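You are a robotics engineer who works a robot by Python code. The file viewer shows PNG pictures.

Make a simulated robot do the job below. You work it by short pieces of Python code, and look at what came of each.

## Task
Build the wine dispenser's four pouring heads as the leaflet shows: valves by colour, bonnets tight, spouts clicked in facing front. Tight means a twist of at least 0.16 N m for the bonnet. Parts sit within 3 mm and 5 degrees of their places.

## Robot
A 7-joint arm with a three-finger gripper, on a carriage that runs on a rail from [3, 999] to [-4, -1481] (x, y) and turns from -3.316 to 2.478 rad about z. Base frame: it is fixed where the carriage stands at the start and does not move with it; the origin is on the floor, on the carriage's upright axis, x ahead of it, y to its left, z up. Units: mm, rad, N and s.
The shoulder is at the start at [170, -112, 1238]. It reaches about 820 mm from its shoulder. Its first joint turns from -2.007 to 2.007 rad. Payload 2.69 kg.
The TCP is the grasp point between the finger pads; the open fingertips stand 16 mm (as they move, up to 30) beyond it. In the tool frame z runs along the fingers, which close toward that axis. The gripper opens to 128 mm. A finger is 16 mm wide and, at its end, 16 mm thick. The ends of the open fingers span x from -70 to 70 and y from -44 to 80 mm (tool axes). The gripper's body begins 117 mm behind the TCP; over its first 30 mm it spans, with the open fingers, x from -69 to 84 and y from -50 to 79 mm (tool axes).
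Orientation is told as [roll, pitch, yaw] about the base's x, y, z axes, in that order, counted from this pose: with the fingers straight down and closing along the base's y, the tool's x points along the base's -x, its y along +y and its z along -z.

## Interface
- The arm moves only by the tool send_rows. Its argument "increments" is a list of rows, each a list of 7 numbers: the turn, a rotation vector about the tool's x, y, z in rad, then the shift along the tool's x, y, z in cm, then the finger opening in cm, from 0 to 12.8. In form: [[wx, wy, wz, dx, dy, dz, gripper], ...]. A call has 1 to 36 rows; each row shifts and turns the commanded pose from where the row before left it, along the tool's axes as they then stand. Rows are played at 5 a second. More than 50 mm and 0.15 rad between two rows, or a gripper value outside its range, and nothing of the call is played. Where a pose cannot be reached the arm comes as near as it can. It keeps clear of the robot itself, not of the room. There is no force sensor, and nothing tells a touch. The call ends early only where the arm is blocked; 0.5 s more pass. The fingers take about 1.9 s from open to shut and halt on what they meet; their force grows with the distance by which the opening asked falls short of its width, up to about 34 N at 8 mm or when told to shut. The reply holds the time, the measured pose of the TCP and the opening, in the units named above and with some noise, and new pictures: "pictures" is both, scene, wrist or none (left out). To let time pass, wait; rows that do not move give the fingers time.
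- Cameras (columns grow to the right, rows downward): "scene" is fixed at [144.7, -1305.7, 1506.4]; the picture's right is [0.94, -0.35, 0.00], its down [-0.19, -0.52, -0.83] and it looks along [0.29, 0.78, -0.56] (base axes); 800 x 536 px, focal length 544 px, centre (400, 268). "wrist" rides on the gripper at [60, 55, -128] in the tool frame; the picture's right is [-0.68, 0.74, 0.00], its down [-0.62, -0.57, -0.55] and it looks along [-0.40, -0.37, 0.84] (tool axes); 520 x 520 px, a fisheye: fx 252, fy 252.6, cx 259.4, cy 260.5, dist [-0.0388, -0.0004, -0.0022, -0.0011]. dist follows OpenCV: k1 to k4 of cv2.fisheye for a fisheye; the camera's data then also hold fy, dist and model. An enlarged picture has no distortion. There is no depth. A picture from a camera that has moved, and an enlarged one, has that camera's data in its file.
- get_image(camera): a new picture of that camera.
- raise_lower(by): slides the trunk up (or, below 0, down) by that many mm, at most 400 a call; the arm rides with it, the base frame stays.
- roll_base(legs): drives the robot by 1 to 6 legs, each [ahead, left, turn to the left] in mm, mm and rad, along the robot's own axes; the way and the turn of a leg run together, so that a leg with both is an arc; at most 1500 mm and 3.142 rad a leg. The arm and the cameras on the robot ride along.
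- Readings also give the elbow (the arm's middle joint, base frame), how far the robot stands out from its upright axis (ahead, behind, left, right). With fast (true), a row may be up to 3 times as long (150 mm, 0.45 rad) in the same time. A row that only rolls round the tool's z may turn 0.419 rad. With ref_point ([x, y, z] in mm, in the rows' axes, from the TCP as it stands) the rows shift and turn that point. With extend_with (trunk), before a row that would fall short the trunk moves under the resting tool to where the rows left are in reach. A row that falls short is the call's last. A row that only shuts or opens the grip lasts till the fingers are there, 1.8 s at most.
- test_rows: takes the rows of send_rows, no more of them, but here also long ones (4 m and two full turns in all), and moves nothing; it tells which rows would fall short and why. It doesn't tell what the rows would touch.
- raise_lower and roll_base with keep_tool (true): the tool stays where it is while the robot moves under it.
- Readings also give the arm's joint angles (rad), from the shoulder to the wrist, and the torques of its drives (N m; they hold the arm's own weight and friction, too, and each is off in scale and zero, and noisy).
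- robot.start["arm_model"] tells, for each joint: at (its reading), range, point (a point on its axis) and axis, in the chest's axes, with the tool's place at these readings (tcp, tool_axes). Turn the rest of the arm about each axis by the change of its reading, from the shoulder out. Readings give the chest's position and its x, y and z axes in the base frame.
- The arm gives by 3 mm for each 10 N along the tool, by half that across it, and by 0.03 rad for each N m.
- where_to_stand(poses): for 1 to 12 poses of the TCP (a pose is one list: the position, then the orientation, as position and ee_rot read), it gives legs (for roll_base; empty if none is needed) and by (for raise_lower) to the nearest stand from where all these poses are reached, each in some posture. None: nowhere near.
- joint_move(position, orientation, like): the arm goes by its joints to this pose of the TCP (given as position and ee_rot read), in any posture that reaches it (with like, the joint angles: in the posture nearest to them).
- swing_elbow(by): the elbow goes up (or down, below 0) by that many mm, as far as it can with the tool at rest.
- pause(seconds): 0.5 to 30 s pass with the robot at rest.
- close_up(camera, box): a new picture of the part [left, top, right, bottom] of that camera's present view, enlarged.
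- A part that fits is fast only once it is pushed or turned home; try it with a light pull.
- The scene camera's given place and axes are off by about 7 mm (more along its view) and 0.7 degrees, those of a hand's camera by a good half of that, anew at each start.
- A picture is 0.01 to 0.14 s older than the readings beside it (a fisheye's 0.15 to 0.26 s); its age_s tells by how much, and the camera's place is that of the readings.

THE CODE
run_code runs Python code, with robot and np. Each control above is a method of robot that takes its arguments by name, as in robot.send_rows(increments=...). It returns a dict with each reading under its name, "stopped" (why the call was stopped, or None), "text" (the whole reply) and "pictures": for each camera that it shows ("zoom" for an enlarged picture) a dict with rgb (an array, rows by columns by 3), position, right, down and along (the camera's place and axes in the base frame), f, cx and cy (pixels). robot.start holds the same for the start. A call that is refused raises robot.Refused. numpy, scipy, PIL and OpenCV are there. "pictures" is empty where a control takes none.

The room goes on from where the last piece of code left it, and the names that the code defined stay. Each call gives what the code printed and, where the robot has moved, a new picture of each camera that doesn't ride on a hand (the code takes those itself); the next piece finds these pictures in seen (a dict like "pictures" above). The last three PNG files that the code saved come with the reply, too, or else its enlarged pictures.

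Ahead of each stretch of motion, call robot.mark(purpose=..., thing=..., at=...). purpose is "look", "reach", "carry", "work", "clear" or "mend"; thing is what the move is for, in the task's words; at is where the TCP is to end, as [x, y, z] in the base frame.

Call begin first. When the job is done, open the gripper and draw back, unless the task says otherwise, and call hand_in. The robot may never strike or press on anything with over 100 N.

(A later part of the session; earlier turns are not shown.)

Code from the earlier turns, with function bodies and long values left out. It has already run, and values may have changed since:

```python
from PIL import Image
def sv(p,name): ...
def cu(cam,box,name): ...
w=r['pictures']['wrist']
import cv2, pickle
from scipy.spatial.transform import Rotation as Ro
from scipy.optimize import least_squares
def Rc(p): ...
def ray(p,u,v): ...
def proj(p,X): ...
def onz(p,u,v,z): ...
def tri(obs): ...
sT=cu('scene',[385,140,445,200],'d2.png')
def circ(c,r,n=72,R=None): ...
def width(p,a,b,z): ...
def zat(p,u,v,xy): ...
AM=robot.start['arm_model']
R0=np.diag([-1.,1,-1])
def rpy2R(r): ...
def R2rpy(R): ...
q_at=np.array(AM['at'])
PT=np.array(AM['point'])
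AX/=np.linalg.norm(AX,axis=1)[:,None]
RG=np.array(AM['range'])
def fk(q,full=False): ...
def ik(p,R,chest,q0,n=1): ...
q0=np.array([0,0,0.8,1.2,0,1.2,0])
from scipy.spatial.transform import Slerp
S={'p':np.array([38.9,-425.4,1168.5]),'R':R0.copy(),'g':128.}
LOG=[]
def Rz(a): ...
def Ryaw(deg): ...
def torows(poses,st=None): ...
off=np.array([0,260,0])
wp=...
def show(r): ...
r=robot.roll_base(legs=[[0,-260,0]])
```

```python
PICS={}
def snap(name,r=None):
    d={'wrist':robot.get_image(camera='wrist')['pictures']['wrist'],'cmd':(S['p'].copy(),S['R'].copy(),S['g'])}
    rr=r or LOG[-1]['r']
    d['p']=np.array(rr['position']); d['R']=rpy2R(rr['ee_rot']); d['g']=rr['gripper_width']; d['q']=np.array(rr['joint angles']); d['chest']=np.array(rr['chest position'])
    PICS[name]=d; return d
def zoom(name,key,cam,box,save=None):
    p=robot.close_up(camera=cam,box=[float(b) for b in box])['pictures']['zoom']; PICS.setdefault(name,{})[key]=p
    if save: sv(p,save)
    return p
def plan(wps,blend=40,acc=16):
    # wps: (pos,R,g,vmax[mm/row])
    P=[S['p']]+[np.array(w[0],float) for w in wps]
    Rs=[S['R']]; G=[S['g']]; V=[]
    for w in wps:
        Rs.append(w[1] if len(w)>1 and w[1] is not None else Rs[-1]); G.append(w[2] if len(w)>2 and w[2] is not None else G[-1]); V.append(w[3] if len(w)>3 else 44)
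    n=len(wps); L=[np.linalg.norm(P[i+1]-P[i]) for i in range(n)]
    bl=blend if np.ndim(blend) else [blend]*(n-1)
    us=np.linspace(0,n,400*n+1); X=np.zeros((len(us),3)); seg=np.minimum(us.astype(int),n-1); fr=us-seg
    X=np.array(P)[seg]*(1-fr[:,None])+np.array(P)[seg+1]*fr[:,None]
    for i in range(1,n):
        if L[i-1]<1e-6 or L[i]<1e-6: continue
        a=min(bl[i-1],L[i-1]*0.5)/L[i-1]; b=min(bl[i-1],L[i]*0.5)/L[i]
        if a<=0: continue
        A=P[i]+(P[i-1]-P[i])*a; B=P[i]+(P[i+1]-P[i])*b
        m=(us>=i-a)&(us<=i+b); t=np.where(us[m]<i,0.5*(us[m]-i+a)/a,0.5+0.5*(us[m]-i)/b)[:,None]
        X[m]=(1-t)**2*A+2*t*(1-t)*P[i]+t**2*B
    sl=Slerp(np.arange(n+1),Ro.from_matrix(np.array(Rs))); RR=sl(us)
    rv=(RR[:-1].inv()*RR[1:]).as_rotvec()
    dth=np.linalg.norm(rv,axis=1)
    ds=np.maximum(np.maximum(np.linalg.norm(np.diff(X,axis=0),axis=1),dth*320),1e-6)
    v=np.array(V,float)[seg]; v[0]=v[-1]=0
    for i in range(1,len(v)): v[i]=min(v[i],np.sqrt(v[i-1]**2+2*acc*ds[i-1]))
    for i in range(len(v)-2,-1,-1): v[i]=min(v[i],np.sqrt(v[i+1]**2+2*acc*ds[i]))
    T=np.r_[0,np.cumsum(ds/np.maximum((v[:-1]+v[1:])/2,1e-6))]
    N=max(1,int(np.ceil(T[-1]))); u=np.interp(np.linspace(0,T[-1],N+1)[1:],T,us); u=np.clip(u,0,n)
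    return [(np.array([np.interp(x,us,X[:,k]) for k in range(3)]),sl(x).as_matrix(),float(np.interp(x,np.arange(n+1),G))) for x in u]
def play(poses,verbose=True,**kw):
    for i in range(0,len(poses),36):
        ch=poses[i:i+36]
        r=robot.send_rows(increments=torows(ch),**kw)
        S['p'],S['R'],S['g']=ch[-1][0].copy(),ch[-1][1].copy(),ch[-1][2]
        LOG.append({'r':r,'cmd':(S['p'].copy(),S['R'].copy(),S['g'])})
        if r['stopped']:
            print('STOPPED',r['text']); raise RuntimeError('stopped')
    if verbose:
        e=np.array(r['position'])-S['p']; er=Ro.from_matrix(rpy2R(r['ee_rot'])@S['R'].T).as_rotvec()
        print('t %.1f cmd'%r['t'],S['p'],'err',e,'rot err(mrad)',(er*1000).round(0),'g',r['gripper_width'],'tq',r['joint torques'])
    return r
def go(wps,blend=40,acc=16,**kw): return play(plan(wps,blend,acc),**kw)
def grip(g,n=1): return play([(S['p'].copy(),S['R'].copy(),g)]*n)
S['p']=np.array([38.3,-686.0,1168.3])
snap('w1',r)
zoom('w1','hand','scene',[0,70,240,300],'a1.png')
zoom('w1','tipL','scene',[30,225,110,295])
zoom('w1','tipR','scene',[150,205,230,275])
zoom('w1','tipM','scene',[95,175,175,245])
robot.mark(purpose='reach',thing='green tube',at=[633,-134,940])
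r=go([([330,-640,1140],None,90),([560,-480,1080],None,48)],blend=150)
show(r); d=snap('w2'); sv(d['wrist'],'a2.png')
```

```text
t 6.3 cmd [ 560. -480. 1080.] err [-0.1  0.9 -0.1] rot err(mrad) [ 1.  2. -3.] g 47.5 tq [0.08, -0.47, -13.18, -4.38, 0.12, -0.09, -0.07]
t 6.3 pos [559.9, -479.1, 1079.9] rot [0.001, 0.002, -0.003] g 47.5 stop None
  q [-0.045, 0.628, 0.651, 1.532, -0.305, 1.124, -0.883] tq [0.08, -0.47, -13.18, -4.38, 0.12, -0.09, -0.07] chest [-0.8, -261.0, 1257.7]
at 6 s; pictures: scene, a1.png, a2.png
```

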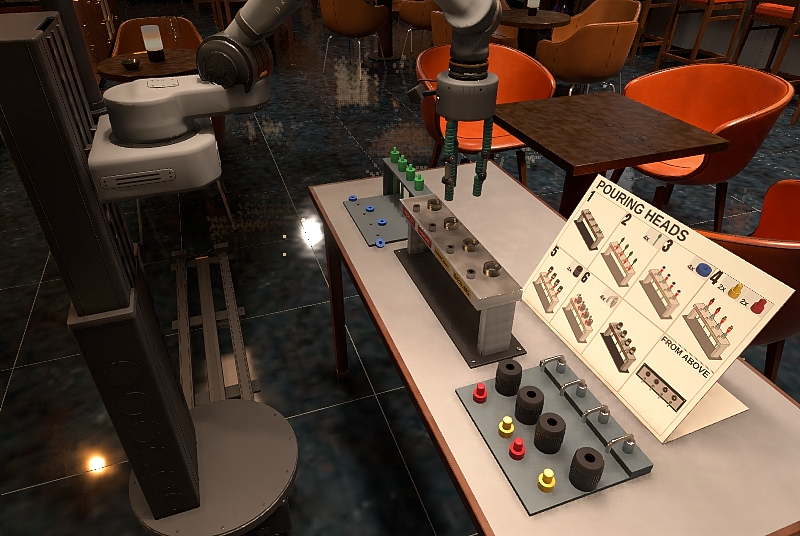

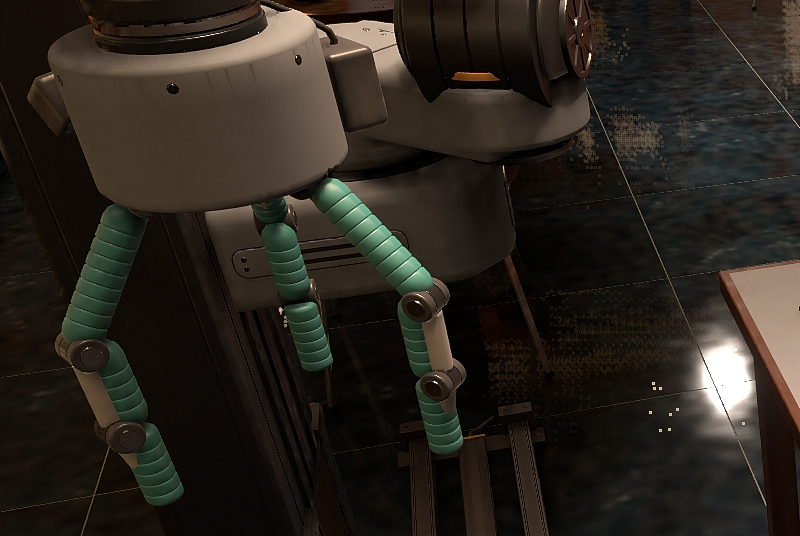

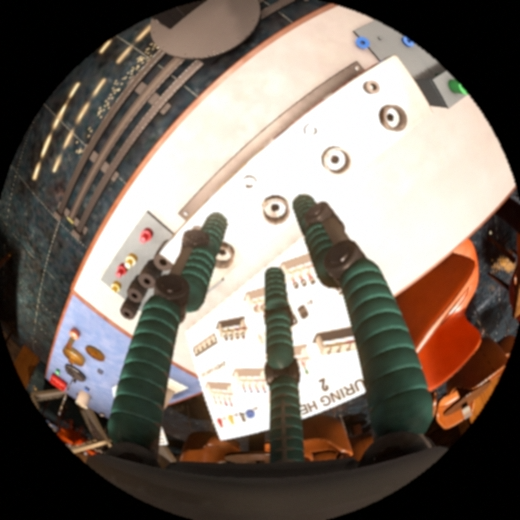

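```python
SC=robot.start['pictures']['scene']
def zat3(name,key,cam,X,half,save=None):
    base=PICS[name]['wrist'] if cam=='wrist' else SC
    u,v=proj(base,np.array(X,float))[0]
    if cam=='wrist':
        u=np.clip(u,half,520-half); v=np.clip(v,half,520-half); box=[u-half,v-half,u+half,v+half]
    else:
        hw=half*800/536; u=np.clip(u,hw,800-hw); v=np.clip(v,half,536-half); box=[u-hw,v-half,u+hw,v+half]
    return zoom(name,key,cam,box,save)
def mosaic(ps,name,cols=None):
    ims=[np.asarray(p['rgb'] if isinstance(p,dict) else p) for p in ps]; cols=cols or len(ims)
    H=max(i.shape[0] for i in ims); rows=[]
    for k in range(0,len(ims),cols):
        rows.append(np.hstack([np.pad(i,((0,H-i.shape[0]),(0,0),(0,0))) for i in ims[k:k+cols]]))
    W=max(r.shape[1] for r in rows)
    Image.fromarray(np.vstack([np.pad(r,((0,0),(0,W-r.shape[1]),(0,0))) for r in rows]).astype(np.uint8)).save(name)
NK=[np.array([602.5,y,942.]) for y in (-302,-392,-482,-572)]
ps=[zat3('w2','n%d'%i,'wrist',NK[i]+[-15,0,0],40) for i in range(4)]
mosaic(ps,'a1.png',2)
zat3('w2','fing','scene',[560,-480,1080],45,'a2.png')
zoom('w2','wf','wrist',[190,170,340,320],'a3.png')
print([(p['f'],p['cx'],p['cy']) for p in ps])
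```

```text
[(630.0, -254.7, 821.1), (1128.4, -153.5, 812.5), (1507.4, 166.8, 601.4), (1553.8, 519.0, 308.6)]
at 6 s; pictures: a1.png, a2.png, a3.png
```

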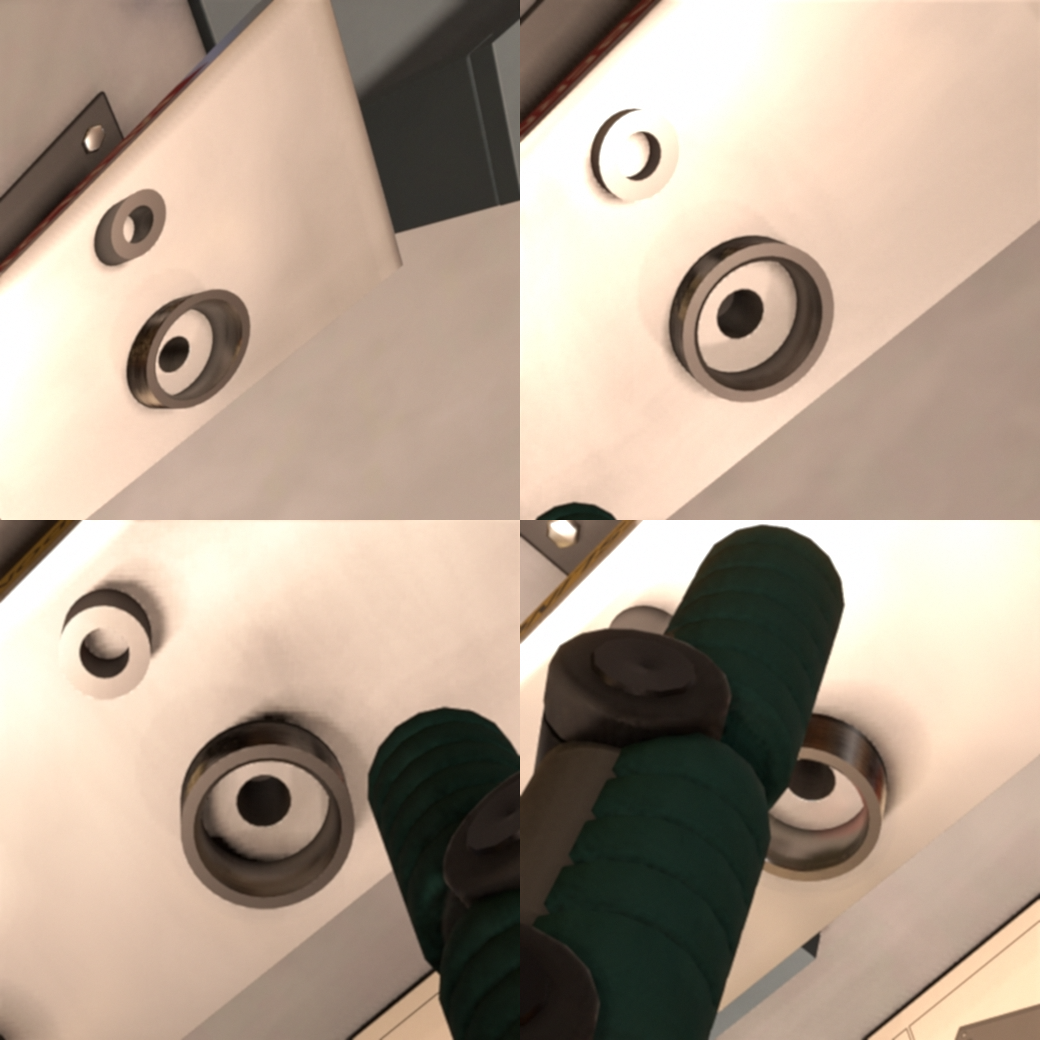

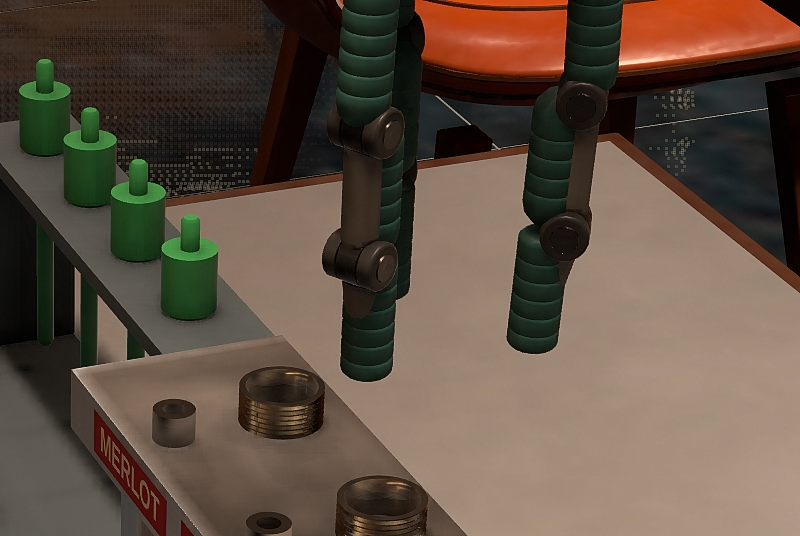

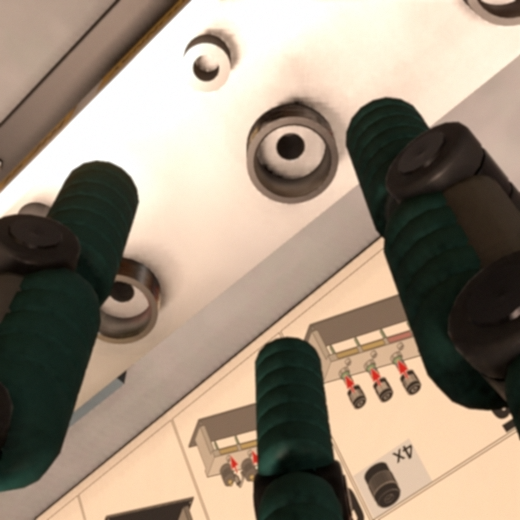

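```python
TB=[np.array([633.5,y,926.]) for y in (46,-14,-74,-134)]
r=go([([600,-290,1040],None,48)])
d=snap('w3')
ps=[zat3('w3','n%d'%i,'wrist',NK[i]+[-15,0,0],42) for i in range(3)]+[zat3('w3','t3','wrist',TB[3],36)]
mosaic(ps,'a1.png',2)
zat3('w3','fing','scene',S['p'],45,'a2.png'); sv(d['wrist'],'a3.png')
```

```text
t 8.2 cmd [ 600. -290. 1040.] err [ 2.7 -0.2  0.2] rot err(mrad) [-1.  3. -5.] g 47.5 tq [0.32, -0.55, -13.63, -4.08, 0.19, -0.15, -0.13]
at 8 s; pictures: scene, a1.png, a2.png, a3.png
```

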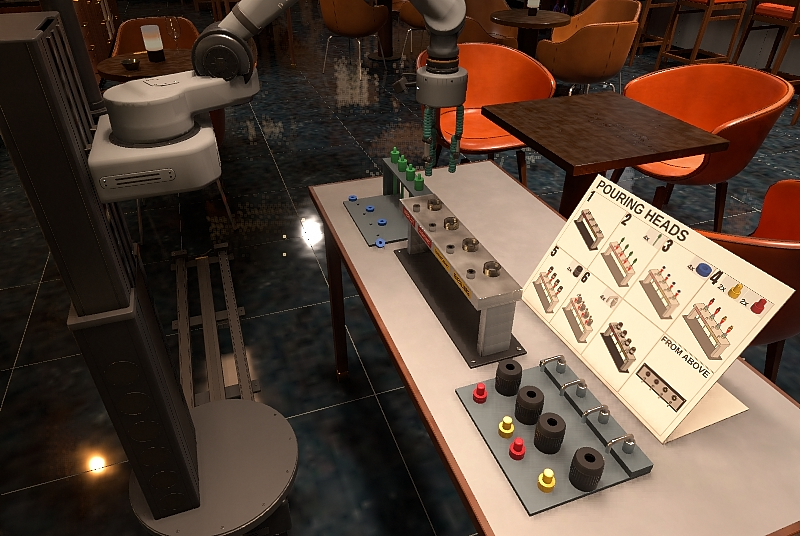

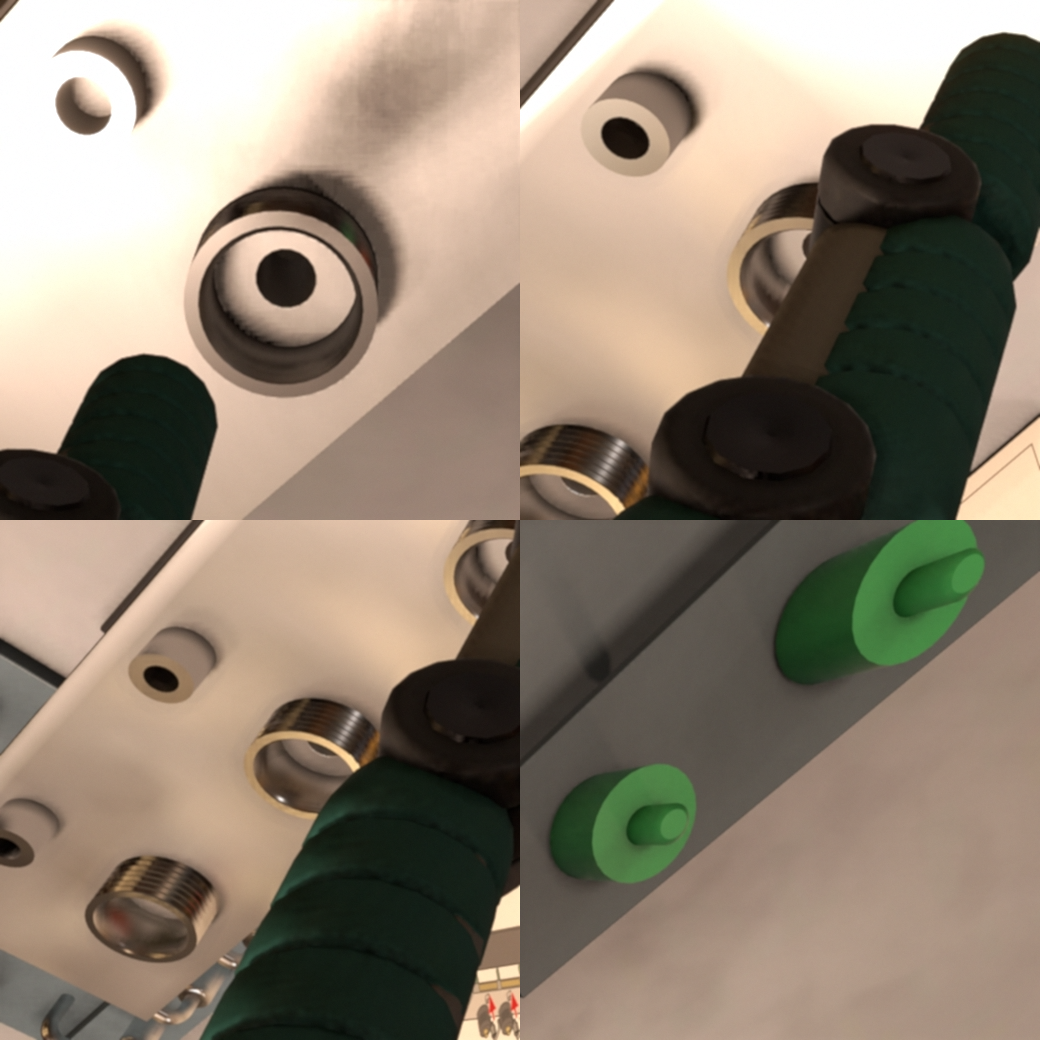

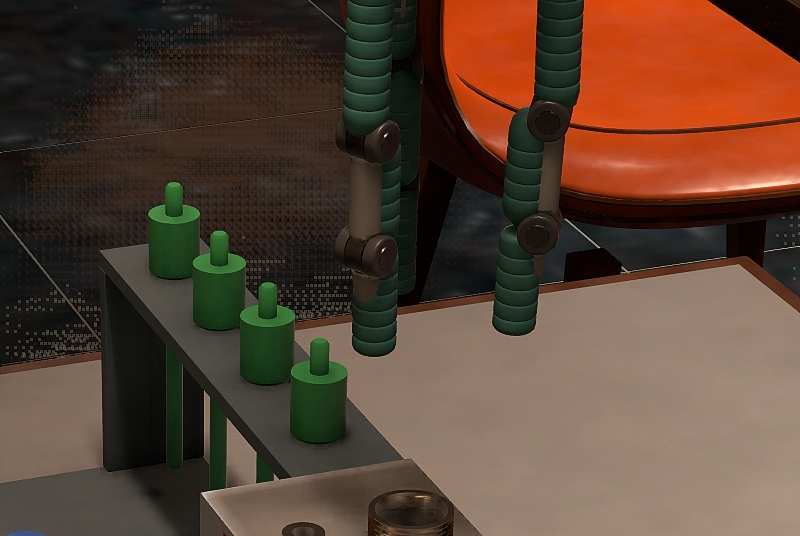

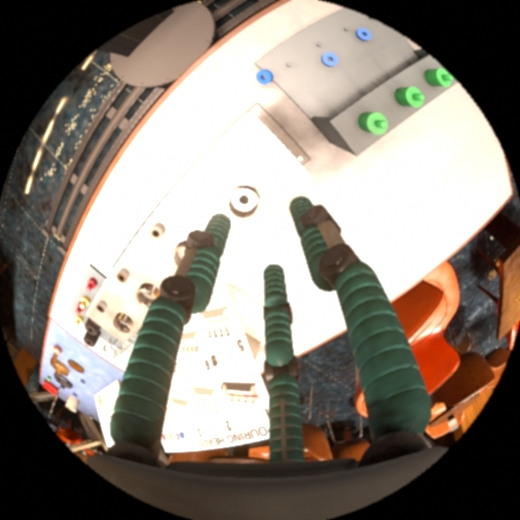

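```python
ps=[zoom('w3','s3','wrist',[235,46,295,106]),zoom('w3','s2','wrist',[300,30,360,90]),zoom('w3','t2','wrist',[380,67,440,127]),zoom('w3','t3b','wrist',[344,93,404,153])]
mosaic(ps,'a1.png',2)
Rcam_nom=R0.T@Rc(robot.start['pictures'].get('wrist',w))
def camtool(d):
    return d['R'].T@(d['wrist']['position']-d['p']), Ro.from_matrix(d['R'].T@Rc(d['wrist'])).as_rotvec()
for k in ('w1','w2','w3'):
    d=PICS[k]; pf,Rf=fk(d['q'])
    print(k,'cmd',d['cmd'][0],'read',d['p'],'fk',pf+d['chest'],R2rpy(Rf)*1000,'rd',R2rpy(d['R'])*1000,'cam in tool',camtool(d)[0],camtool(d)[1]*1000)
print(w['right'].tolist(),w['down'].tolist(),w['along'].tolist())
for k in ('w1','w2','w3'): print([PICS[k]['wrist'][x].tolist() for x in('position','right','down','along')])
```

```text
w1 cmd [  38.3 -686.  1168.3] read [  37.8 -685.6 1167.8] fk [  38.14 -686.95 1168.59] [-0.26 -1.12 -1.79] rd [ 1.  1. -1.] cam in tool [  60.48   54.07 -128.89] [-295.74 -668.16 2233.71]
w2 cmd [ 560. -480. 1080.] read [ 559.9 -479.1 1079.9] fk [ 560.61 -481.07 1079.67] [ 0.41  0.51 -5.09] rd [ 1.  2. -3.] cam in tool [  58.62   54.25 -128.43] [-294.03 -666.88 2235.05]
w3 cmd [ 600. -290. 1040.] read [ 602.7 -290.2 1040.2] fk [ 600.02 -290.12 1038.82] [ 0.31  4.53 -5.42] rd [-1.  3. -5.] cam in tool [  62.16   55.06 -127.57] [-294.26 -668.46 2235.43]
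[0.677, 0.736, 0.0] [0.6149, -0.5657, 0.5494] [0.4044, -0.3719, -0.8356]
[[-22.5, -631.6, 1296.8], [0.6766, 0.7363, 0.0015], [0.6152, -0.5664, 0.5485], [0.4047, -0.3702, -0.8362]]
[[501.7, -424.8, 1208.5], [0.6789, 0.7343, 0.0003], [0.6148, -0.5687, 0.5465], [0.4014, -0.3709, -0.8375]]
[[541.2, -234.7, 1167.9], [0.6809, 0.7324, -0.002], [0.6133, -0.5688, 0.5479], [0.4002, -0.3744, -0.8365]]
at 8 s; pictures: a1.png
```

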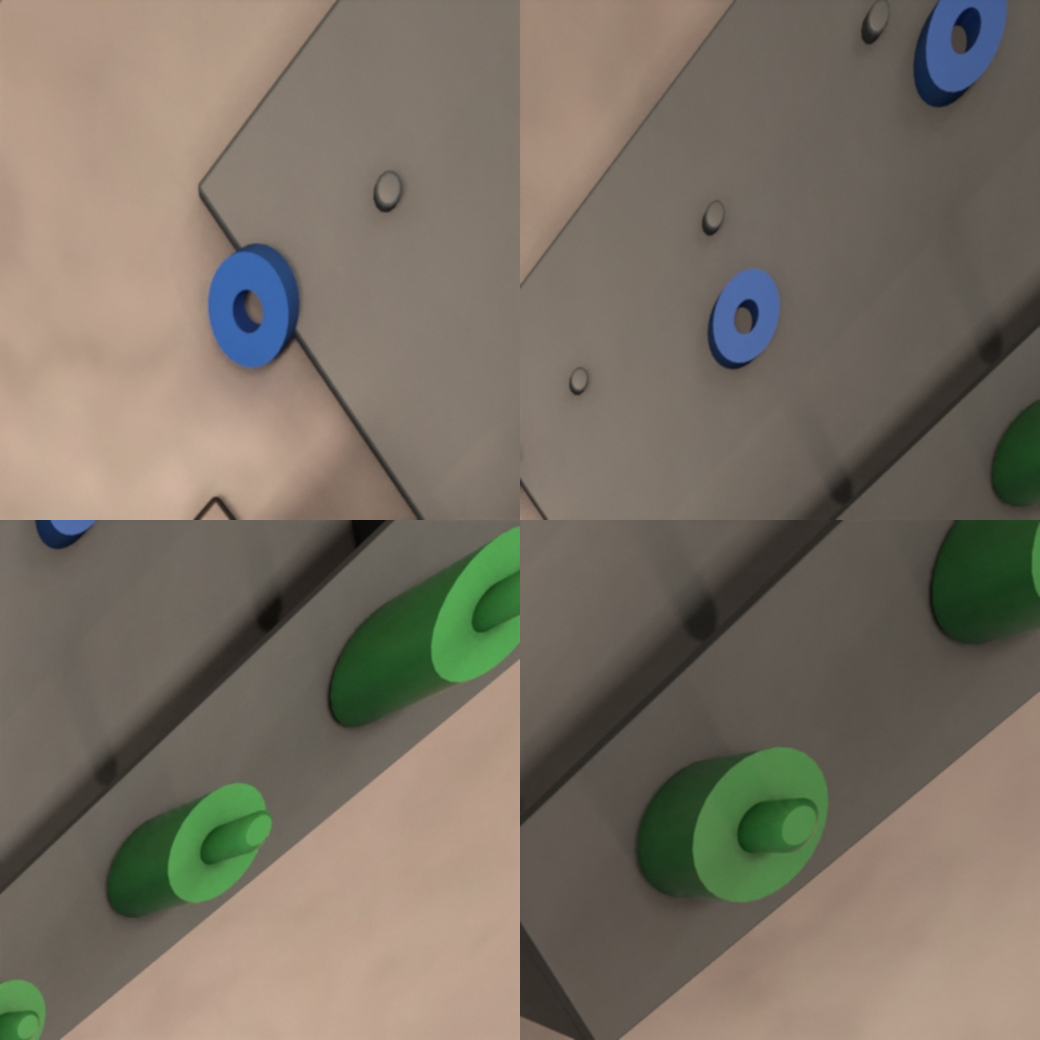

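```python
r=go([([625,-170,1020],None,48),([633.5,-134,995],None,48)],blend=30)
d=snap('w4')
ps=[zat3('w4','t3','wrist',TB[3],45),zat3('w4','t2','wrist',TB[2],45),zat3('w4','t1','wrist',TB[1],40),zat3('w4','n0','wrist',NK[0]+[-20,0,0],35)]
mosaic(ps,'a1.png',2)
zat3('w4','fing','scene',S['p']-[0,0,30],45,'a2.png'); sv(d['wrist'],'a3.png')
```

```text
t 10.1 cmd [ 633.5 -134.   995. ] err [ 0.1 -0.8  0. ] rot err(mrad) [-1.  3. -3.] g 47.5 tq [0.13, -0.06, -15.06, -3.88, 0.2, -0.17, -0.12]
at 10 s; pictures: scene, a1.png, a2.png, a3.png
```

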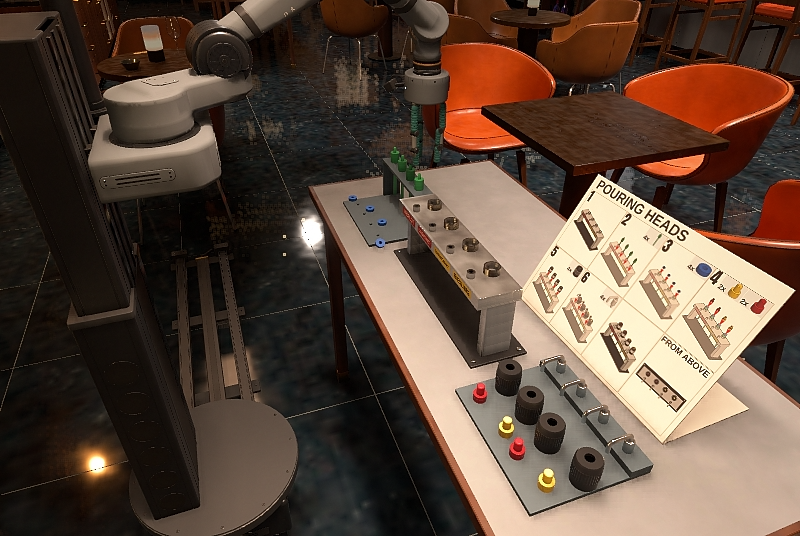

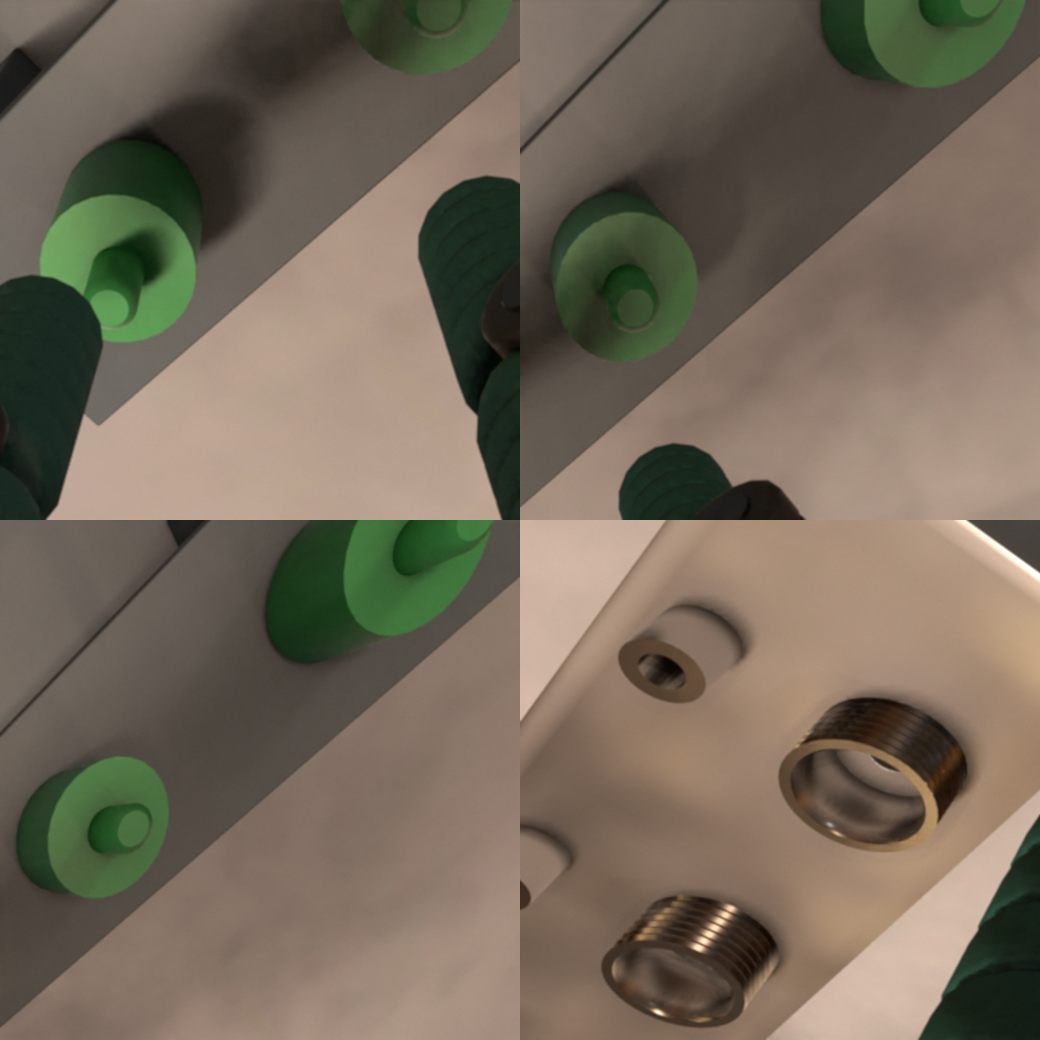

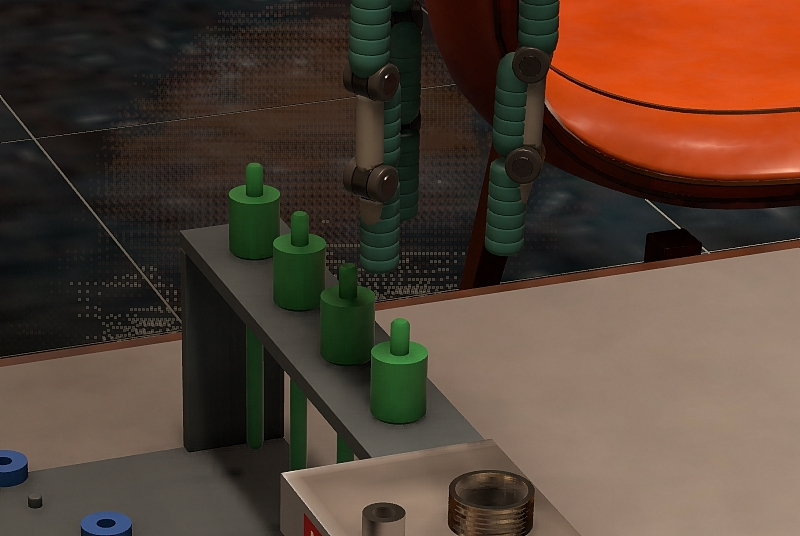

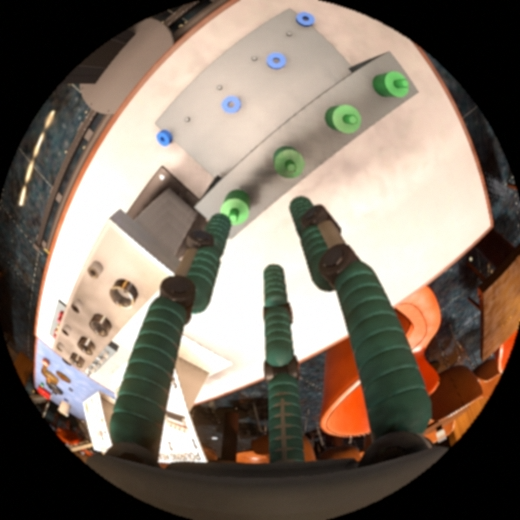

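```python
from scipy.ndimage import gaussian_filter, map_coordinates
ps=[zoom('w4','s3','wrist',[134,108,194,168]),zoom('w4','s2','wrist',[202,74,262,134]),zoom('w4','s1','wrist',[247,30,307,90]),zoom('w4','s0','wrist',[275,0,335,50]),
    zoom('w4','t0','wrist',[368,60,418,110]),zoom('w4','wf','wrist',[190,170,340,320])]
mosaic(ps,'a1.png',3)
for i in range(4):
    zat3('sc','n%d'%i,'scene',NK[i]+[-18,0,-5],22)
zoom('sc','t','scene',[385,140,445,200]); PICS['sc']['t']=sT
zoom('sc','s','scene',[340,190,410,255])
zat3('w4','fing6','scene',S['p']-[0,0,30],30)
mosaic([PICS['sc']['n%d'%i] for i in range(4)],'a2.png',2)
mosaic([PICS['w1'][k] for k in ('tipL','tipM','tipR')]+[PICS['w4']['fing6']],'a3.png',2)
```

```text
at 10 s; pictures: a1.png, a2.png, a3.png
```

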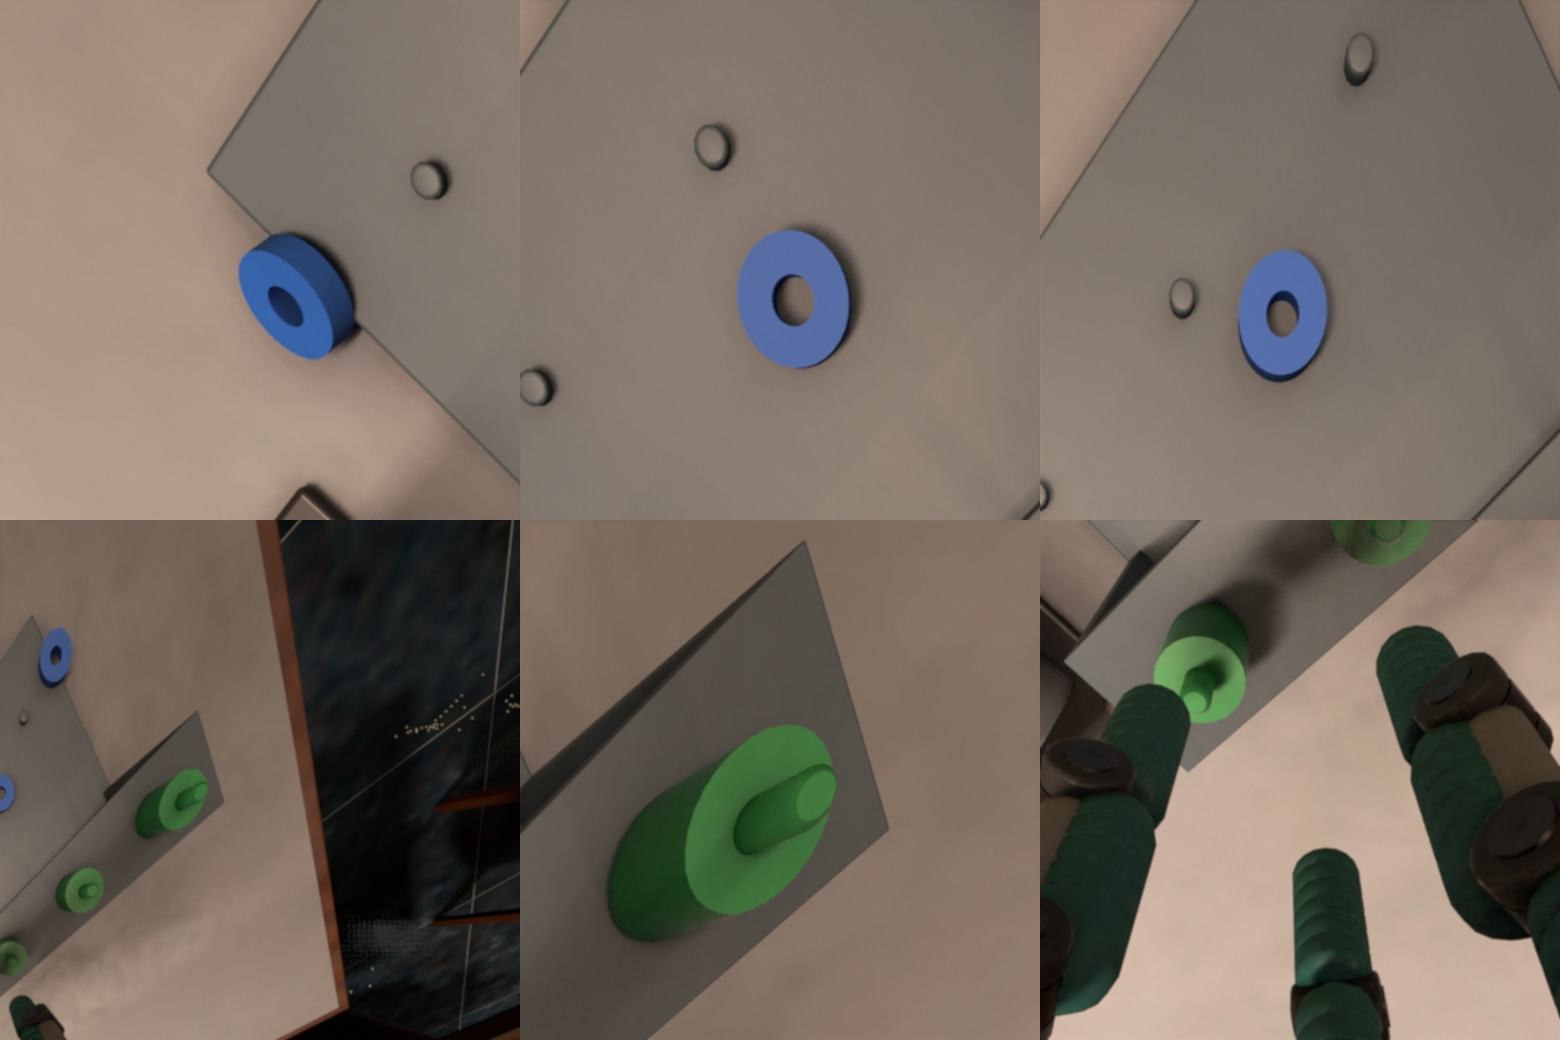

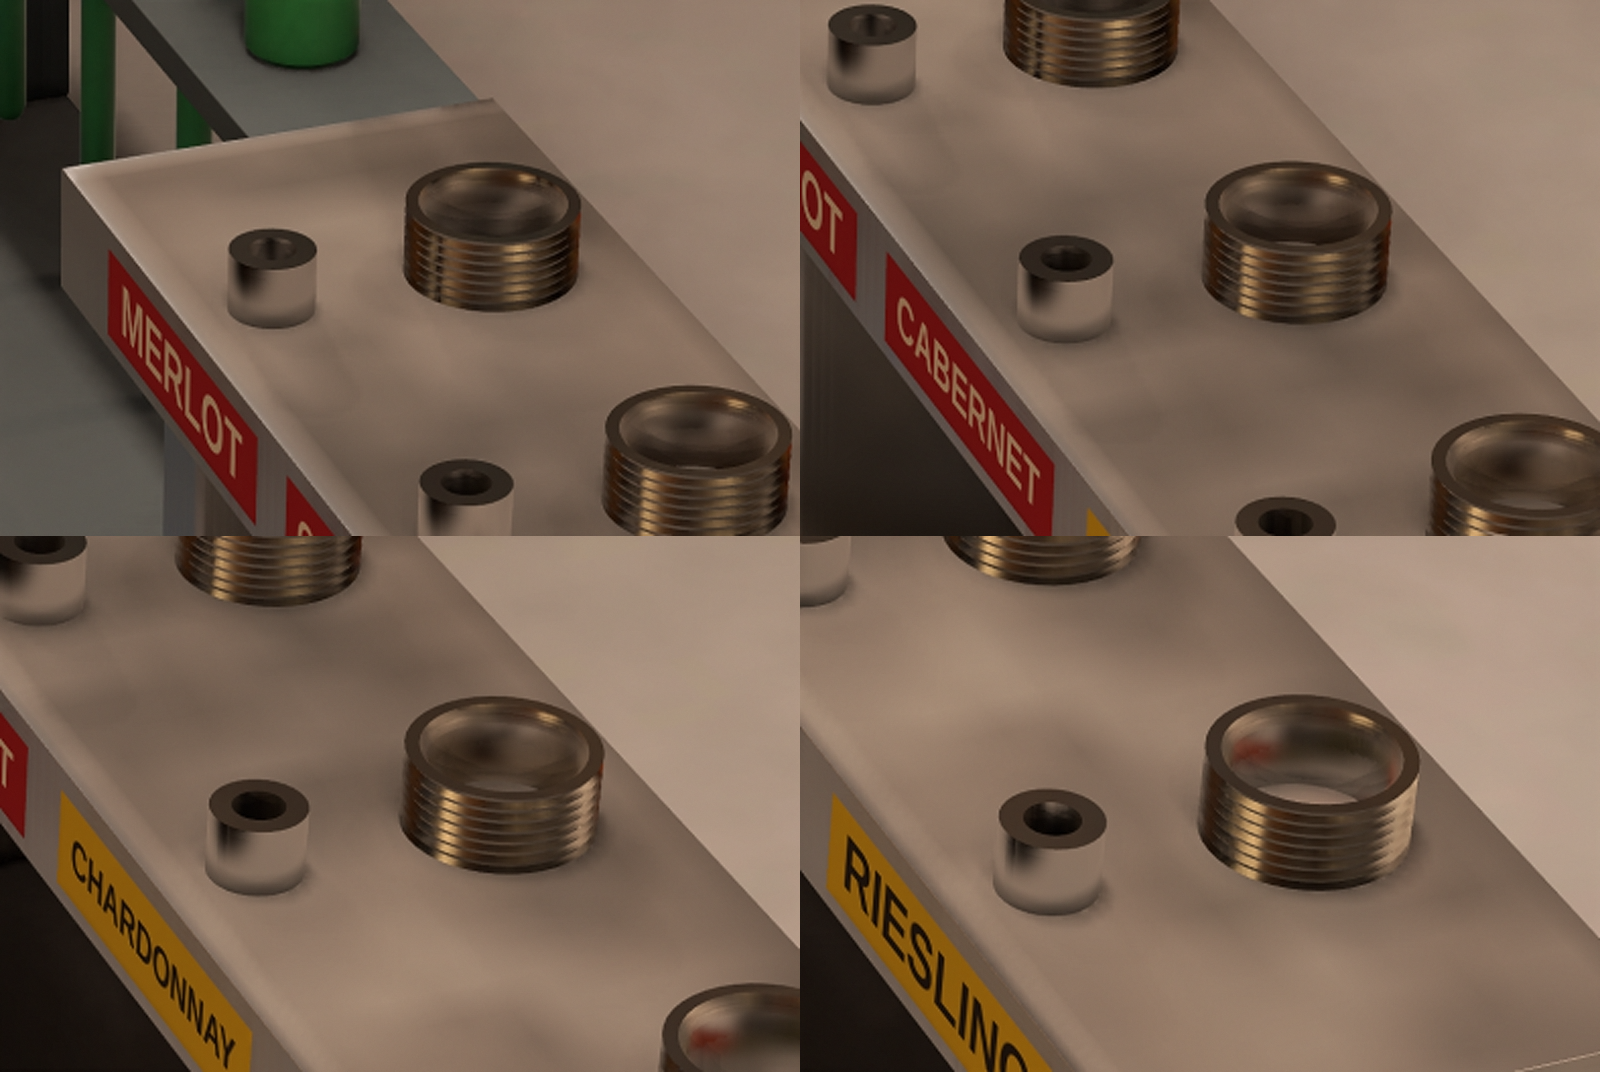

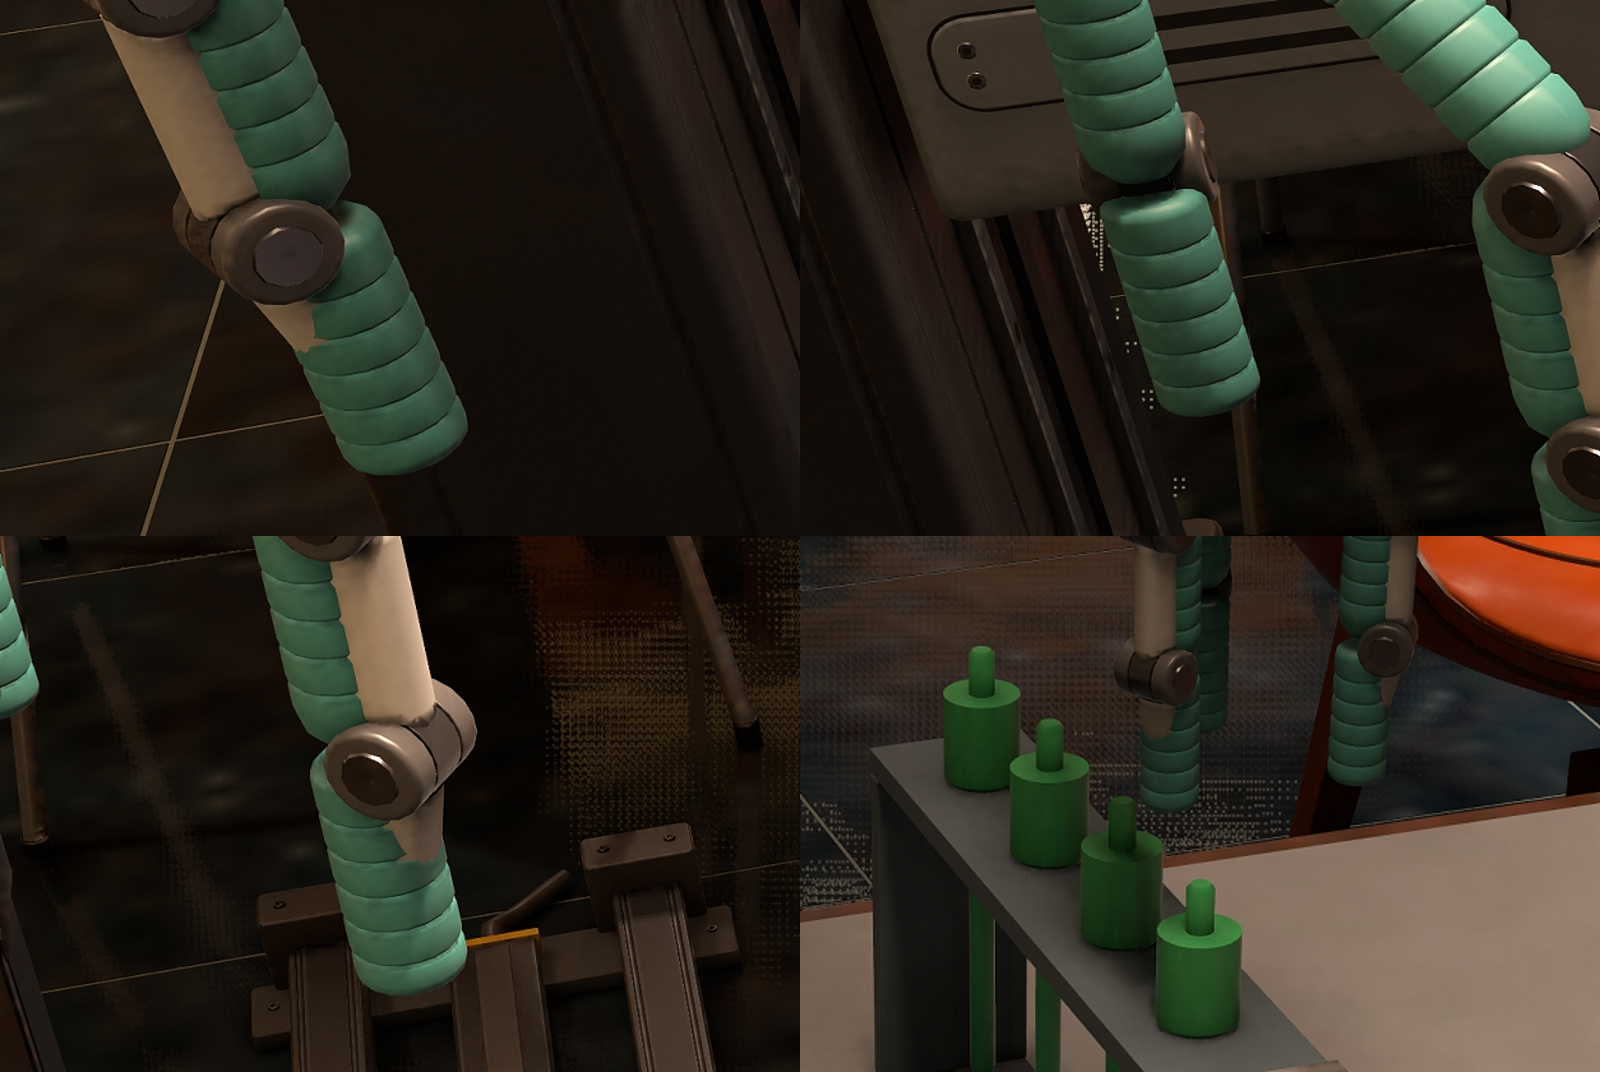

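```python
def rays(p,uv):
    uv=np.atleast_2d(uv)
    if p.get('model')=='fisheye': return np.array([ray(p,*x) for x in uv])
    d=np.stack([(uv[:,0]-p['cx'])/p['f'],(uv[:,1]-p['cy'])/p['f'],np.ones(len(uv))],1)@Rc(p).T
    return d/np.linalg.norm(d,axis=1)[:,None]
def gradim(p,sig=1.2):
    k='_g%.1f'%sig
    if k not in p:
        im=np.sqrt(np.asarray(p['rgb'],np.float32)*255)
        p[k]=(np.stack([gaussian_filter(im[...,c],sig,order=(0,1)) for c in range(3)],-1),np.stack([gaussian_filter(im[...,c],sig,order=(1,0)) for c in range(3)],-1))
    return p[k]
def gn(p,uv,n,sig=1.2):
    gx,gy=gradim(p,sig); sh=uv.shape[:-1]; c=[uv[...,1].ravel()-0.5,uv[...,0].ravel()-0.5]
    n=np.broadcast_to(n,uv.shape).reshape(-1,2); o=0
    for k in range(3):
        o=o+(map_coordinates(gx[...,k],c,order=1)*n[:,0]+map_coordinates(gy[...,k],c,order=1)*n[:,1])**2
    return np.sqrt(o).reshape(sh)
def normals(uv,closed=True):
    t=(np.roll(uv,-1,0)-np.roll(uv,1,0)) if closed else np.gradient(uv,axis=0)
    t/=np.linalg.norm(t,axis=1)[:,None]+1e-9; return np.stack([t[:,1],-t[:,0]],1)
def refine(p,uv,n,w=2.5,thr=1.5):
    s=np.arange(-w,w+.01,.25); G=gn(p,uv[:,None]+s[None,:,None]*n[:,None],n[:,None])
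    k=G.argmax(1); ok=(k>0)&(k<len(s)-1)&(G.max(1)>thr)
    off=np.zeros(len(uv))
    for i in np.where(ok)[0]:
        wgt=np.maximum(G[i]-0.75*G[i].max(),0); off[i]=(wgt*s).sum()/wgt.sum()
    e=uv+off[:,None]*n; H,W=p['rgb'].shape[:2]
    ok&=(e[:,0]>4)&(e[:,0]<W-4)&(e[:,1]>4)&(e[:,1]<H-4)
    return e,ok
def circres(c0,D,C,r,nrm=np.array([0,0,1.])):
    t=((C-c0)@nrm)/(D@nrm); X=c0+D*t[:,None]; v=X-C; v/=np.linalg.norm(v,axis=1)[:,None]
    Q=C+r*v; T=np.cross(nrm,v); N=np.cross(T,D); N/=np.linalg.norm(N,axis=1)[:,None]; N*=np.sign((N*v).sum(1))[:,None]
    return ((X-Q)*N).sum(1)
def sideres(c0,D,C,r,ax=np.array([0,0,1.])):
    N=np.cross(D,ax); N/=np.linalg.norm(N,axis=1)[:,None]; return np.abs(N@(c0-C))-r
def basis(n):
    n=np.array(n,float)/np.linalg.norm(n); a=np.cross([0,1,0],n); a/=np.linalg.norm(a); return np.stack([a,np.cross(n,a),n],1)
def findcirc(p,C,r,search=5,sc=0.06,nrm=(0,0,1),mask=None,n=90,cap=8):
    C=np.array(C,float); nrm=np.array(nrm,float)/np.linalg.norm(nrm); B=basis(nrm)
    uv=proj(p,circ(C,r,n,B)); c=proj(p,C)[0]; nn=normals(uv)
    m=np.ones(n,bool) if mask is None else mask(uv,circ(C,r,n,B))
    d=np.arange(-search,search+.1,1.); rad=np.linalg.norm(uv-c,axis=1).mean()
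    ss=1+np.arange(-np.floor(sc*rad),np.floor(sc*rad)+.1)/rad
    dd=np.stack(np.meshgrid(d,d),-1).reshape(-1,2); best=(-1,)
    for s in ss:
        U=(c+(uv[m]-c)*s)[None]+dd[:,None]; g=gn(p,U,nn[m][None]); g=(cap*np.tanh(g/cap)).mean(1); k=g.argmax()
        if g[k]>best[0]: best=(g[k],s,dd[k])
    uv=c+(uv-c)*best[1]+best[2]
    for it in range(2):
        e,ok=refine(p,uv,nn,3 if it==0 else 2); ok&=m
        D=rays(p,e[ok]); px=np.linalg.norm(C-p['position'])/p['f']
        s=least_squares(lambda x:circres(p['position'],D,x,r,nrm)/px,C,loss='cauchy',f_scale=0.5); C=s.x
        uv=proj(p,circ(C,r,n,B)); nn=normals(uv)
    good=np.abs(s.fun)<1.0
    return e[ok][good],C
def overlay(p,pts=(),curves=()):
    im=np.array(p['rgb']).astype(np.uint8).copy()
    for cv in curves:
        cv2.polylines(im,[((np.asarray(cv)-.5)*16).astype(np.int32)],False,(255,255,0),1,cv2.LINE_AA,4)
    for e in pts:
        for u,v in e: cv2.circle(im,(int((u-.5)*16),int((v-.5)*16)),20,(255,0,255),-1,cv2.LINE_AA,4)
    return im
TYP={'no':(942,16.3),'ni':(942,13.8),'nh':(928,5.25),'so':(940,8.25),'si':(940,4.35),'t':(926,12),'s':(795,12),'sh':(795,4.3)}
OBS=[]
def add(name,key,typ,i,u,v,**kw):
    p=PICS[name][key]; z,r=TYP[typ]
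    e,C=findcirc(p,onz(p,u,v,z),r,**kw); OBS.append((name,key,typ,i,e)); return len(e)
L=[('w2','n0',[('no',0,198,348),('ni',0,198,348),('nh',0,174,354),('so',0,137,225),('si',0,137,225)]),
('w2','n1',[('no',1,238,322),('ni',1,238,322),('nh',1,220,313)]),
('w2','n2',[('no',2,267,306),('ni',2,267,306),('nh',2,264,280),('so',2,105,133),('si',2,105,133)]),
('w3','n0',[('no',0,280,304),('ni',0,280,304),('nh',0,286,278),('si',0,83,105)]),
('w3','n1',[('so',1,106,137),('si',1,105,137)]),
('w3','n2',[('so',2,160,158),('si',2,161,159),('no',3,141,402)]),
('w3','t3b',[('t',3,241,304)]),('w3','t2',[('t',2,218,322)]),('w3','s2',[('s',2,226,315)]),
('w4','t3',[('t',3,118,268)]),('w4','t2',[('t',2,107,286)]),('w4','t1',[('t',1,109,307)]),('w4','t0',[('t',0,239,299)]),
('w4','n0',[('no',0,339,274),('ni',0,339,274),('so',0,142,150),('si',0,141,150),('no',1,153,463)]),
('w4','s2',[('s',2,273,298)]),('w4','s1',[('s',1,243,312)]),('w4','s0',[('s',0,57,133)]),
('sc','n0',[('no',0,493,203),('so',0,272,248)]),('sc','n1',[('no',1,498,206),('so',1,266,258),('si',1,266,258)]),
('sc','n2',[('no',2,505,210),('so',2,259,269),('si',2,259,269)]),('sc','n3',[('no',3,512,216),('so',3,253,281),('si',3,253,281)]),
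('sc','t',[('t',0,221,109),('t',1,289,184),('t',2,361,263),('t',3,438,347)]),
('sc','s',[('s',0,216,59),('s',1,359,146),('s',2,458,257)])]
for name,key,l in L: print(name,key,[add(name,key,*x,search=3,sc=0.08) for x in l])
def ovl(name,key): return overlay(PICS[name][key],[o[4] for o in OBS if o[0]==name and o[1]==key])
ims=[ovl(a,b) for a,b,_ in L]
mosaic(ims[:9],'a1.png',3); mosaic(ims[9:17],'a2.png',3); mosaic(ims[17:],'a3.png',2)
```

```text
w2 n0 [86, 70, 90, 85, 89]
w2 n1 [86, 73, 90]
w2 n2 [85, 77, 90, 75, 78]
w3 n0 [87, 90, 90, 79]
w3 n1 [85, 90]
w3 n2 [84, 90, 84]
w3 t3b [90]
w3 t2 [83]
w3 s2 [90]
w4 t3 [73]
w4 t2 [87]
w4 t1 [90]
w4 t0 [85]
w4 n0 [88, 84, 83, 74, 85]
w4 s2 [90]
w4 s1 [90]
w4 s0 [90]
sc n0 [69, 87]
sc n1 [73, 88, 75]
sc n2 [77, 88, 90]
sc n3 [75, 87, 89]
sc t [87, 83, 86, 81]
sc s [85, 90, 90]
at 10 s; pictures: a1.png, a2.png, a3.png
```

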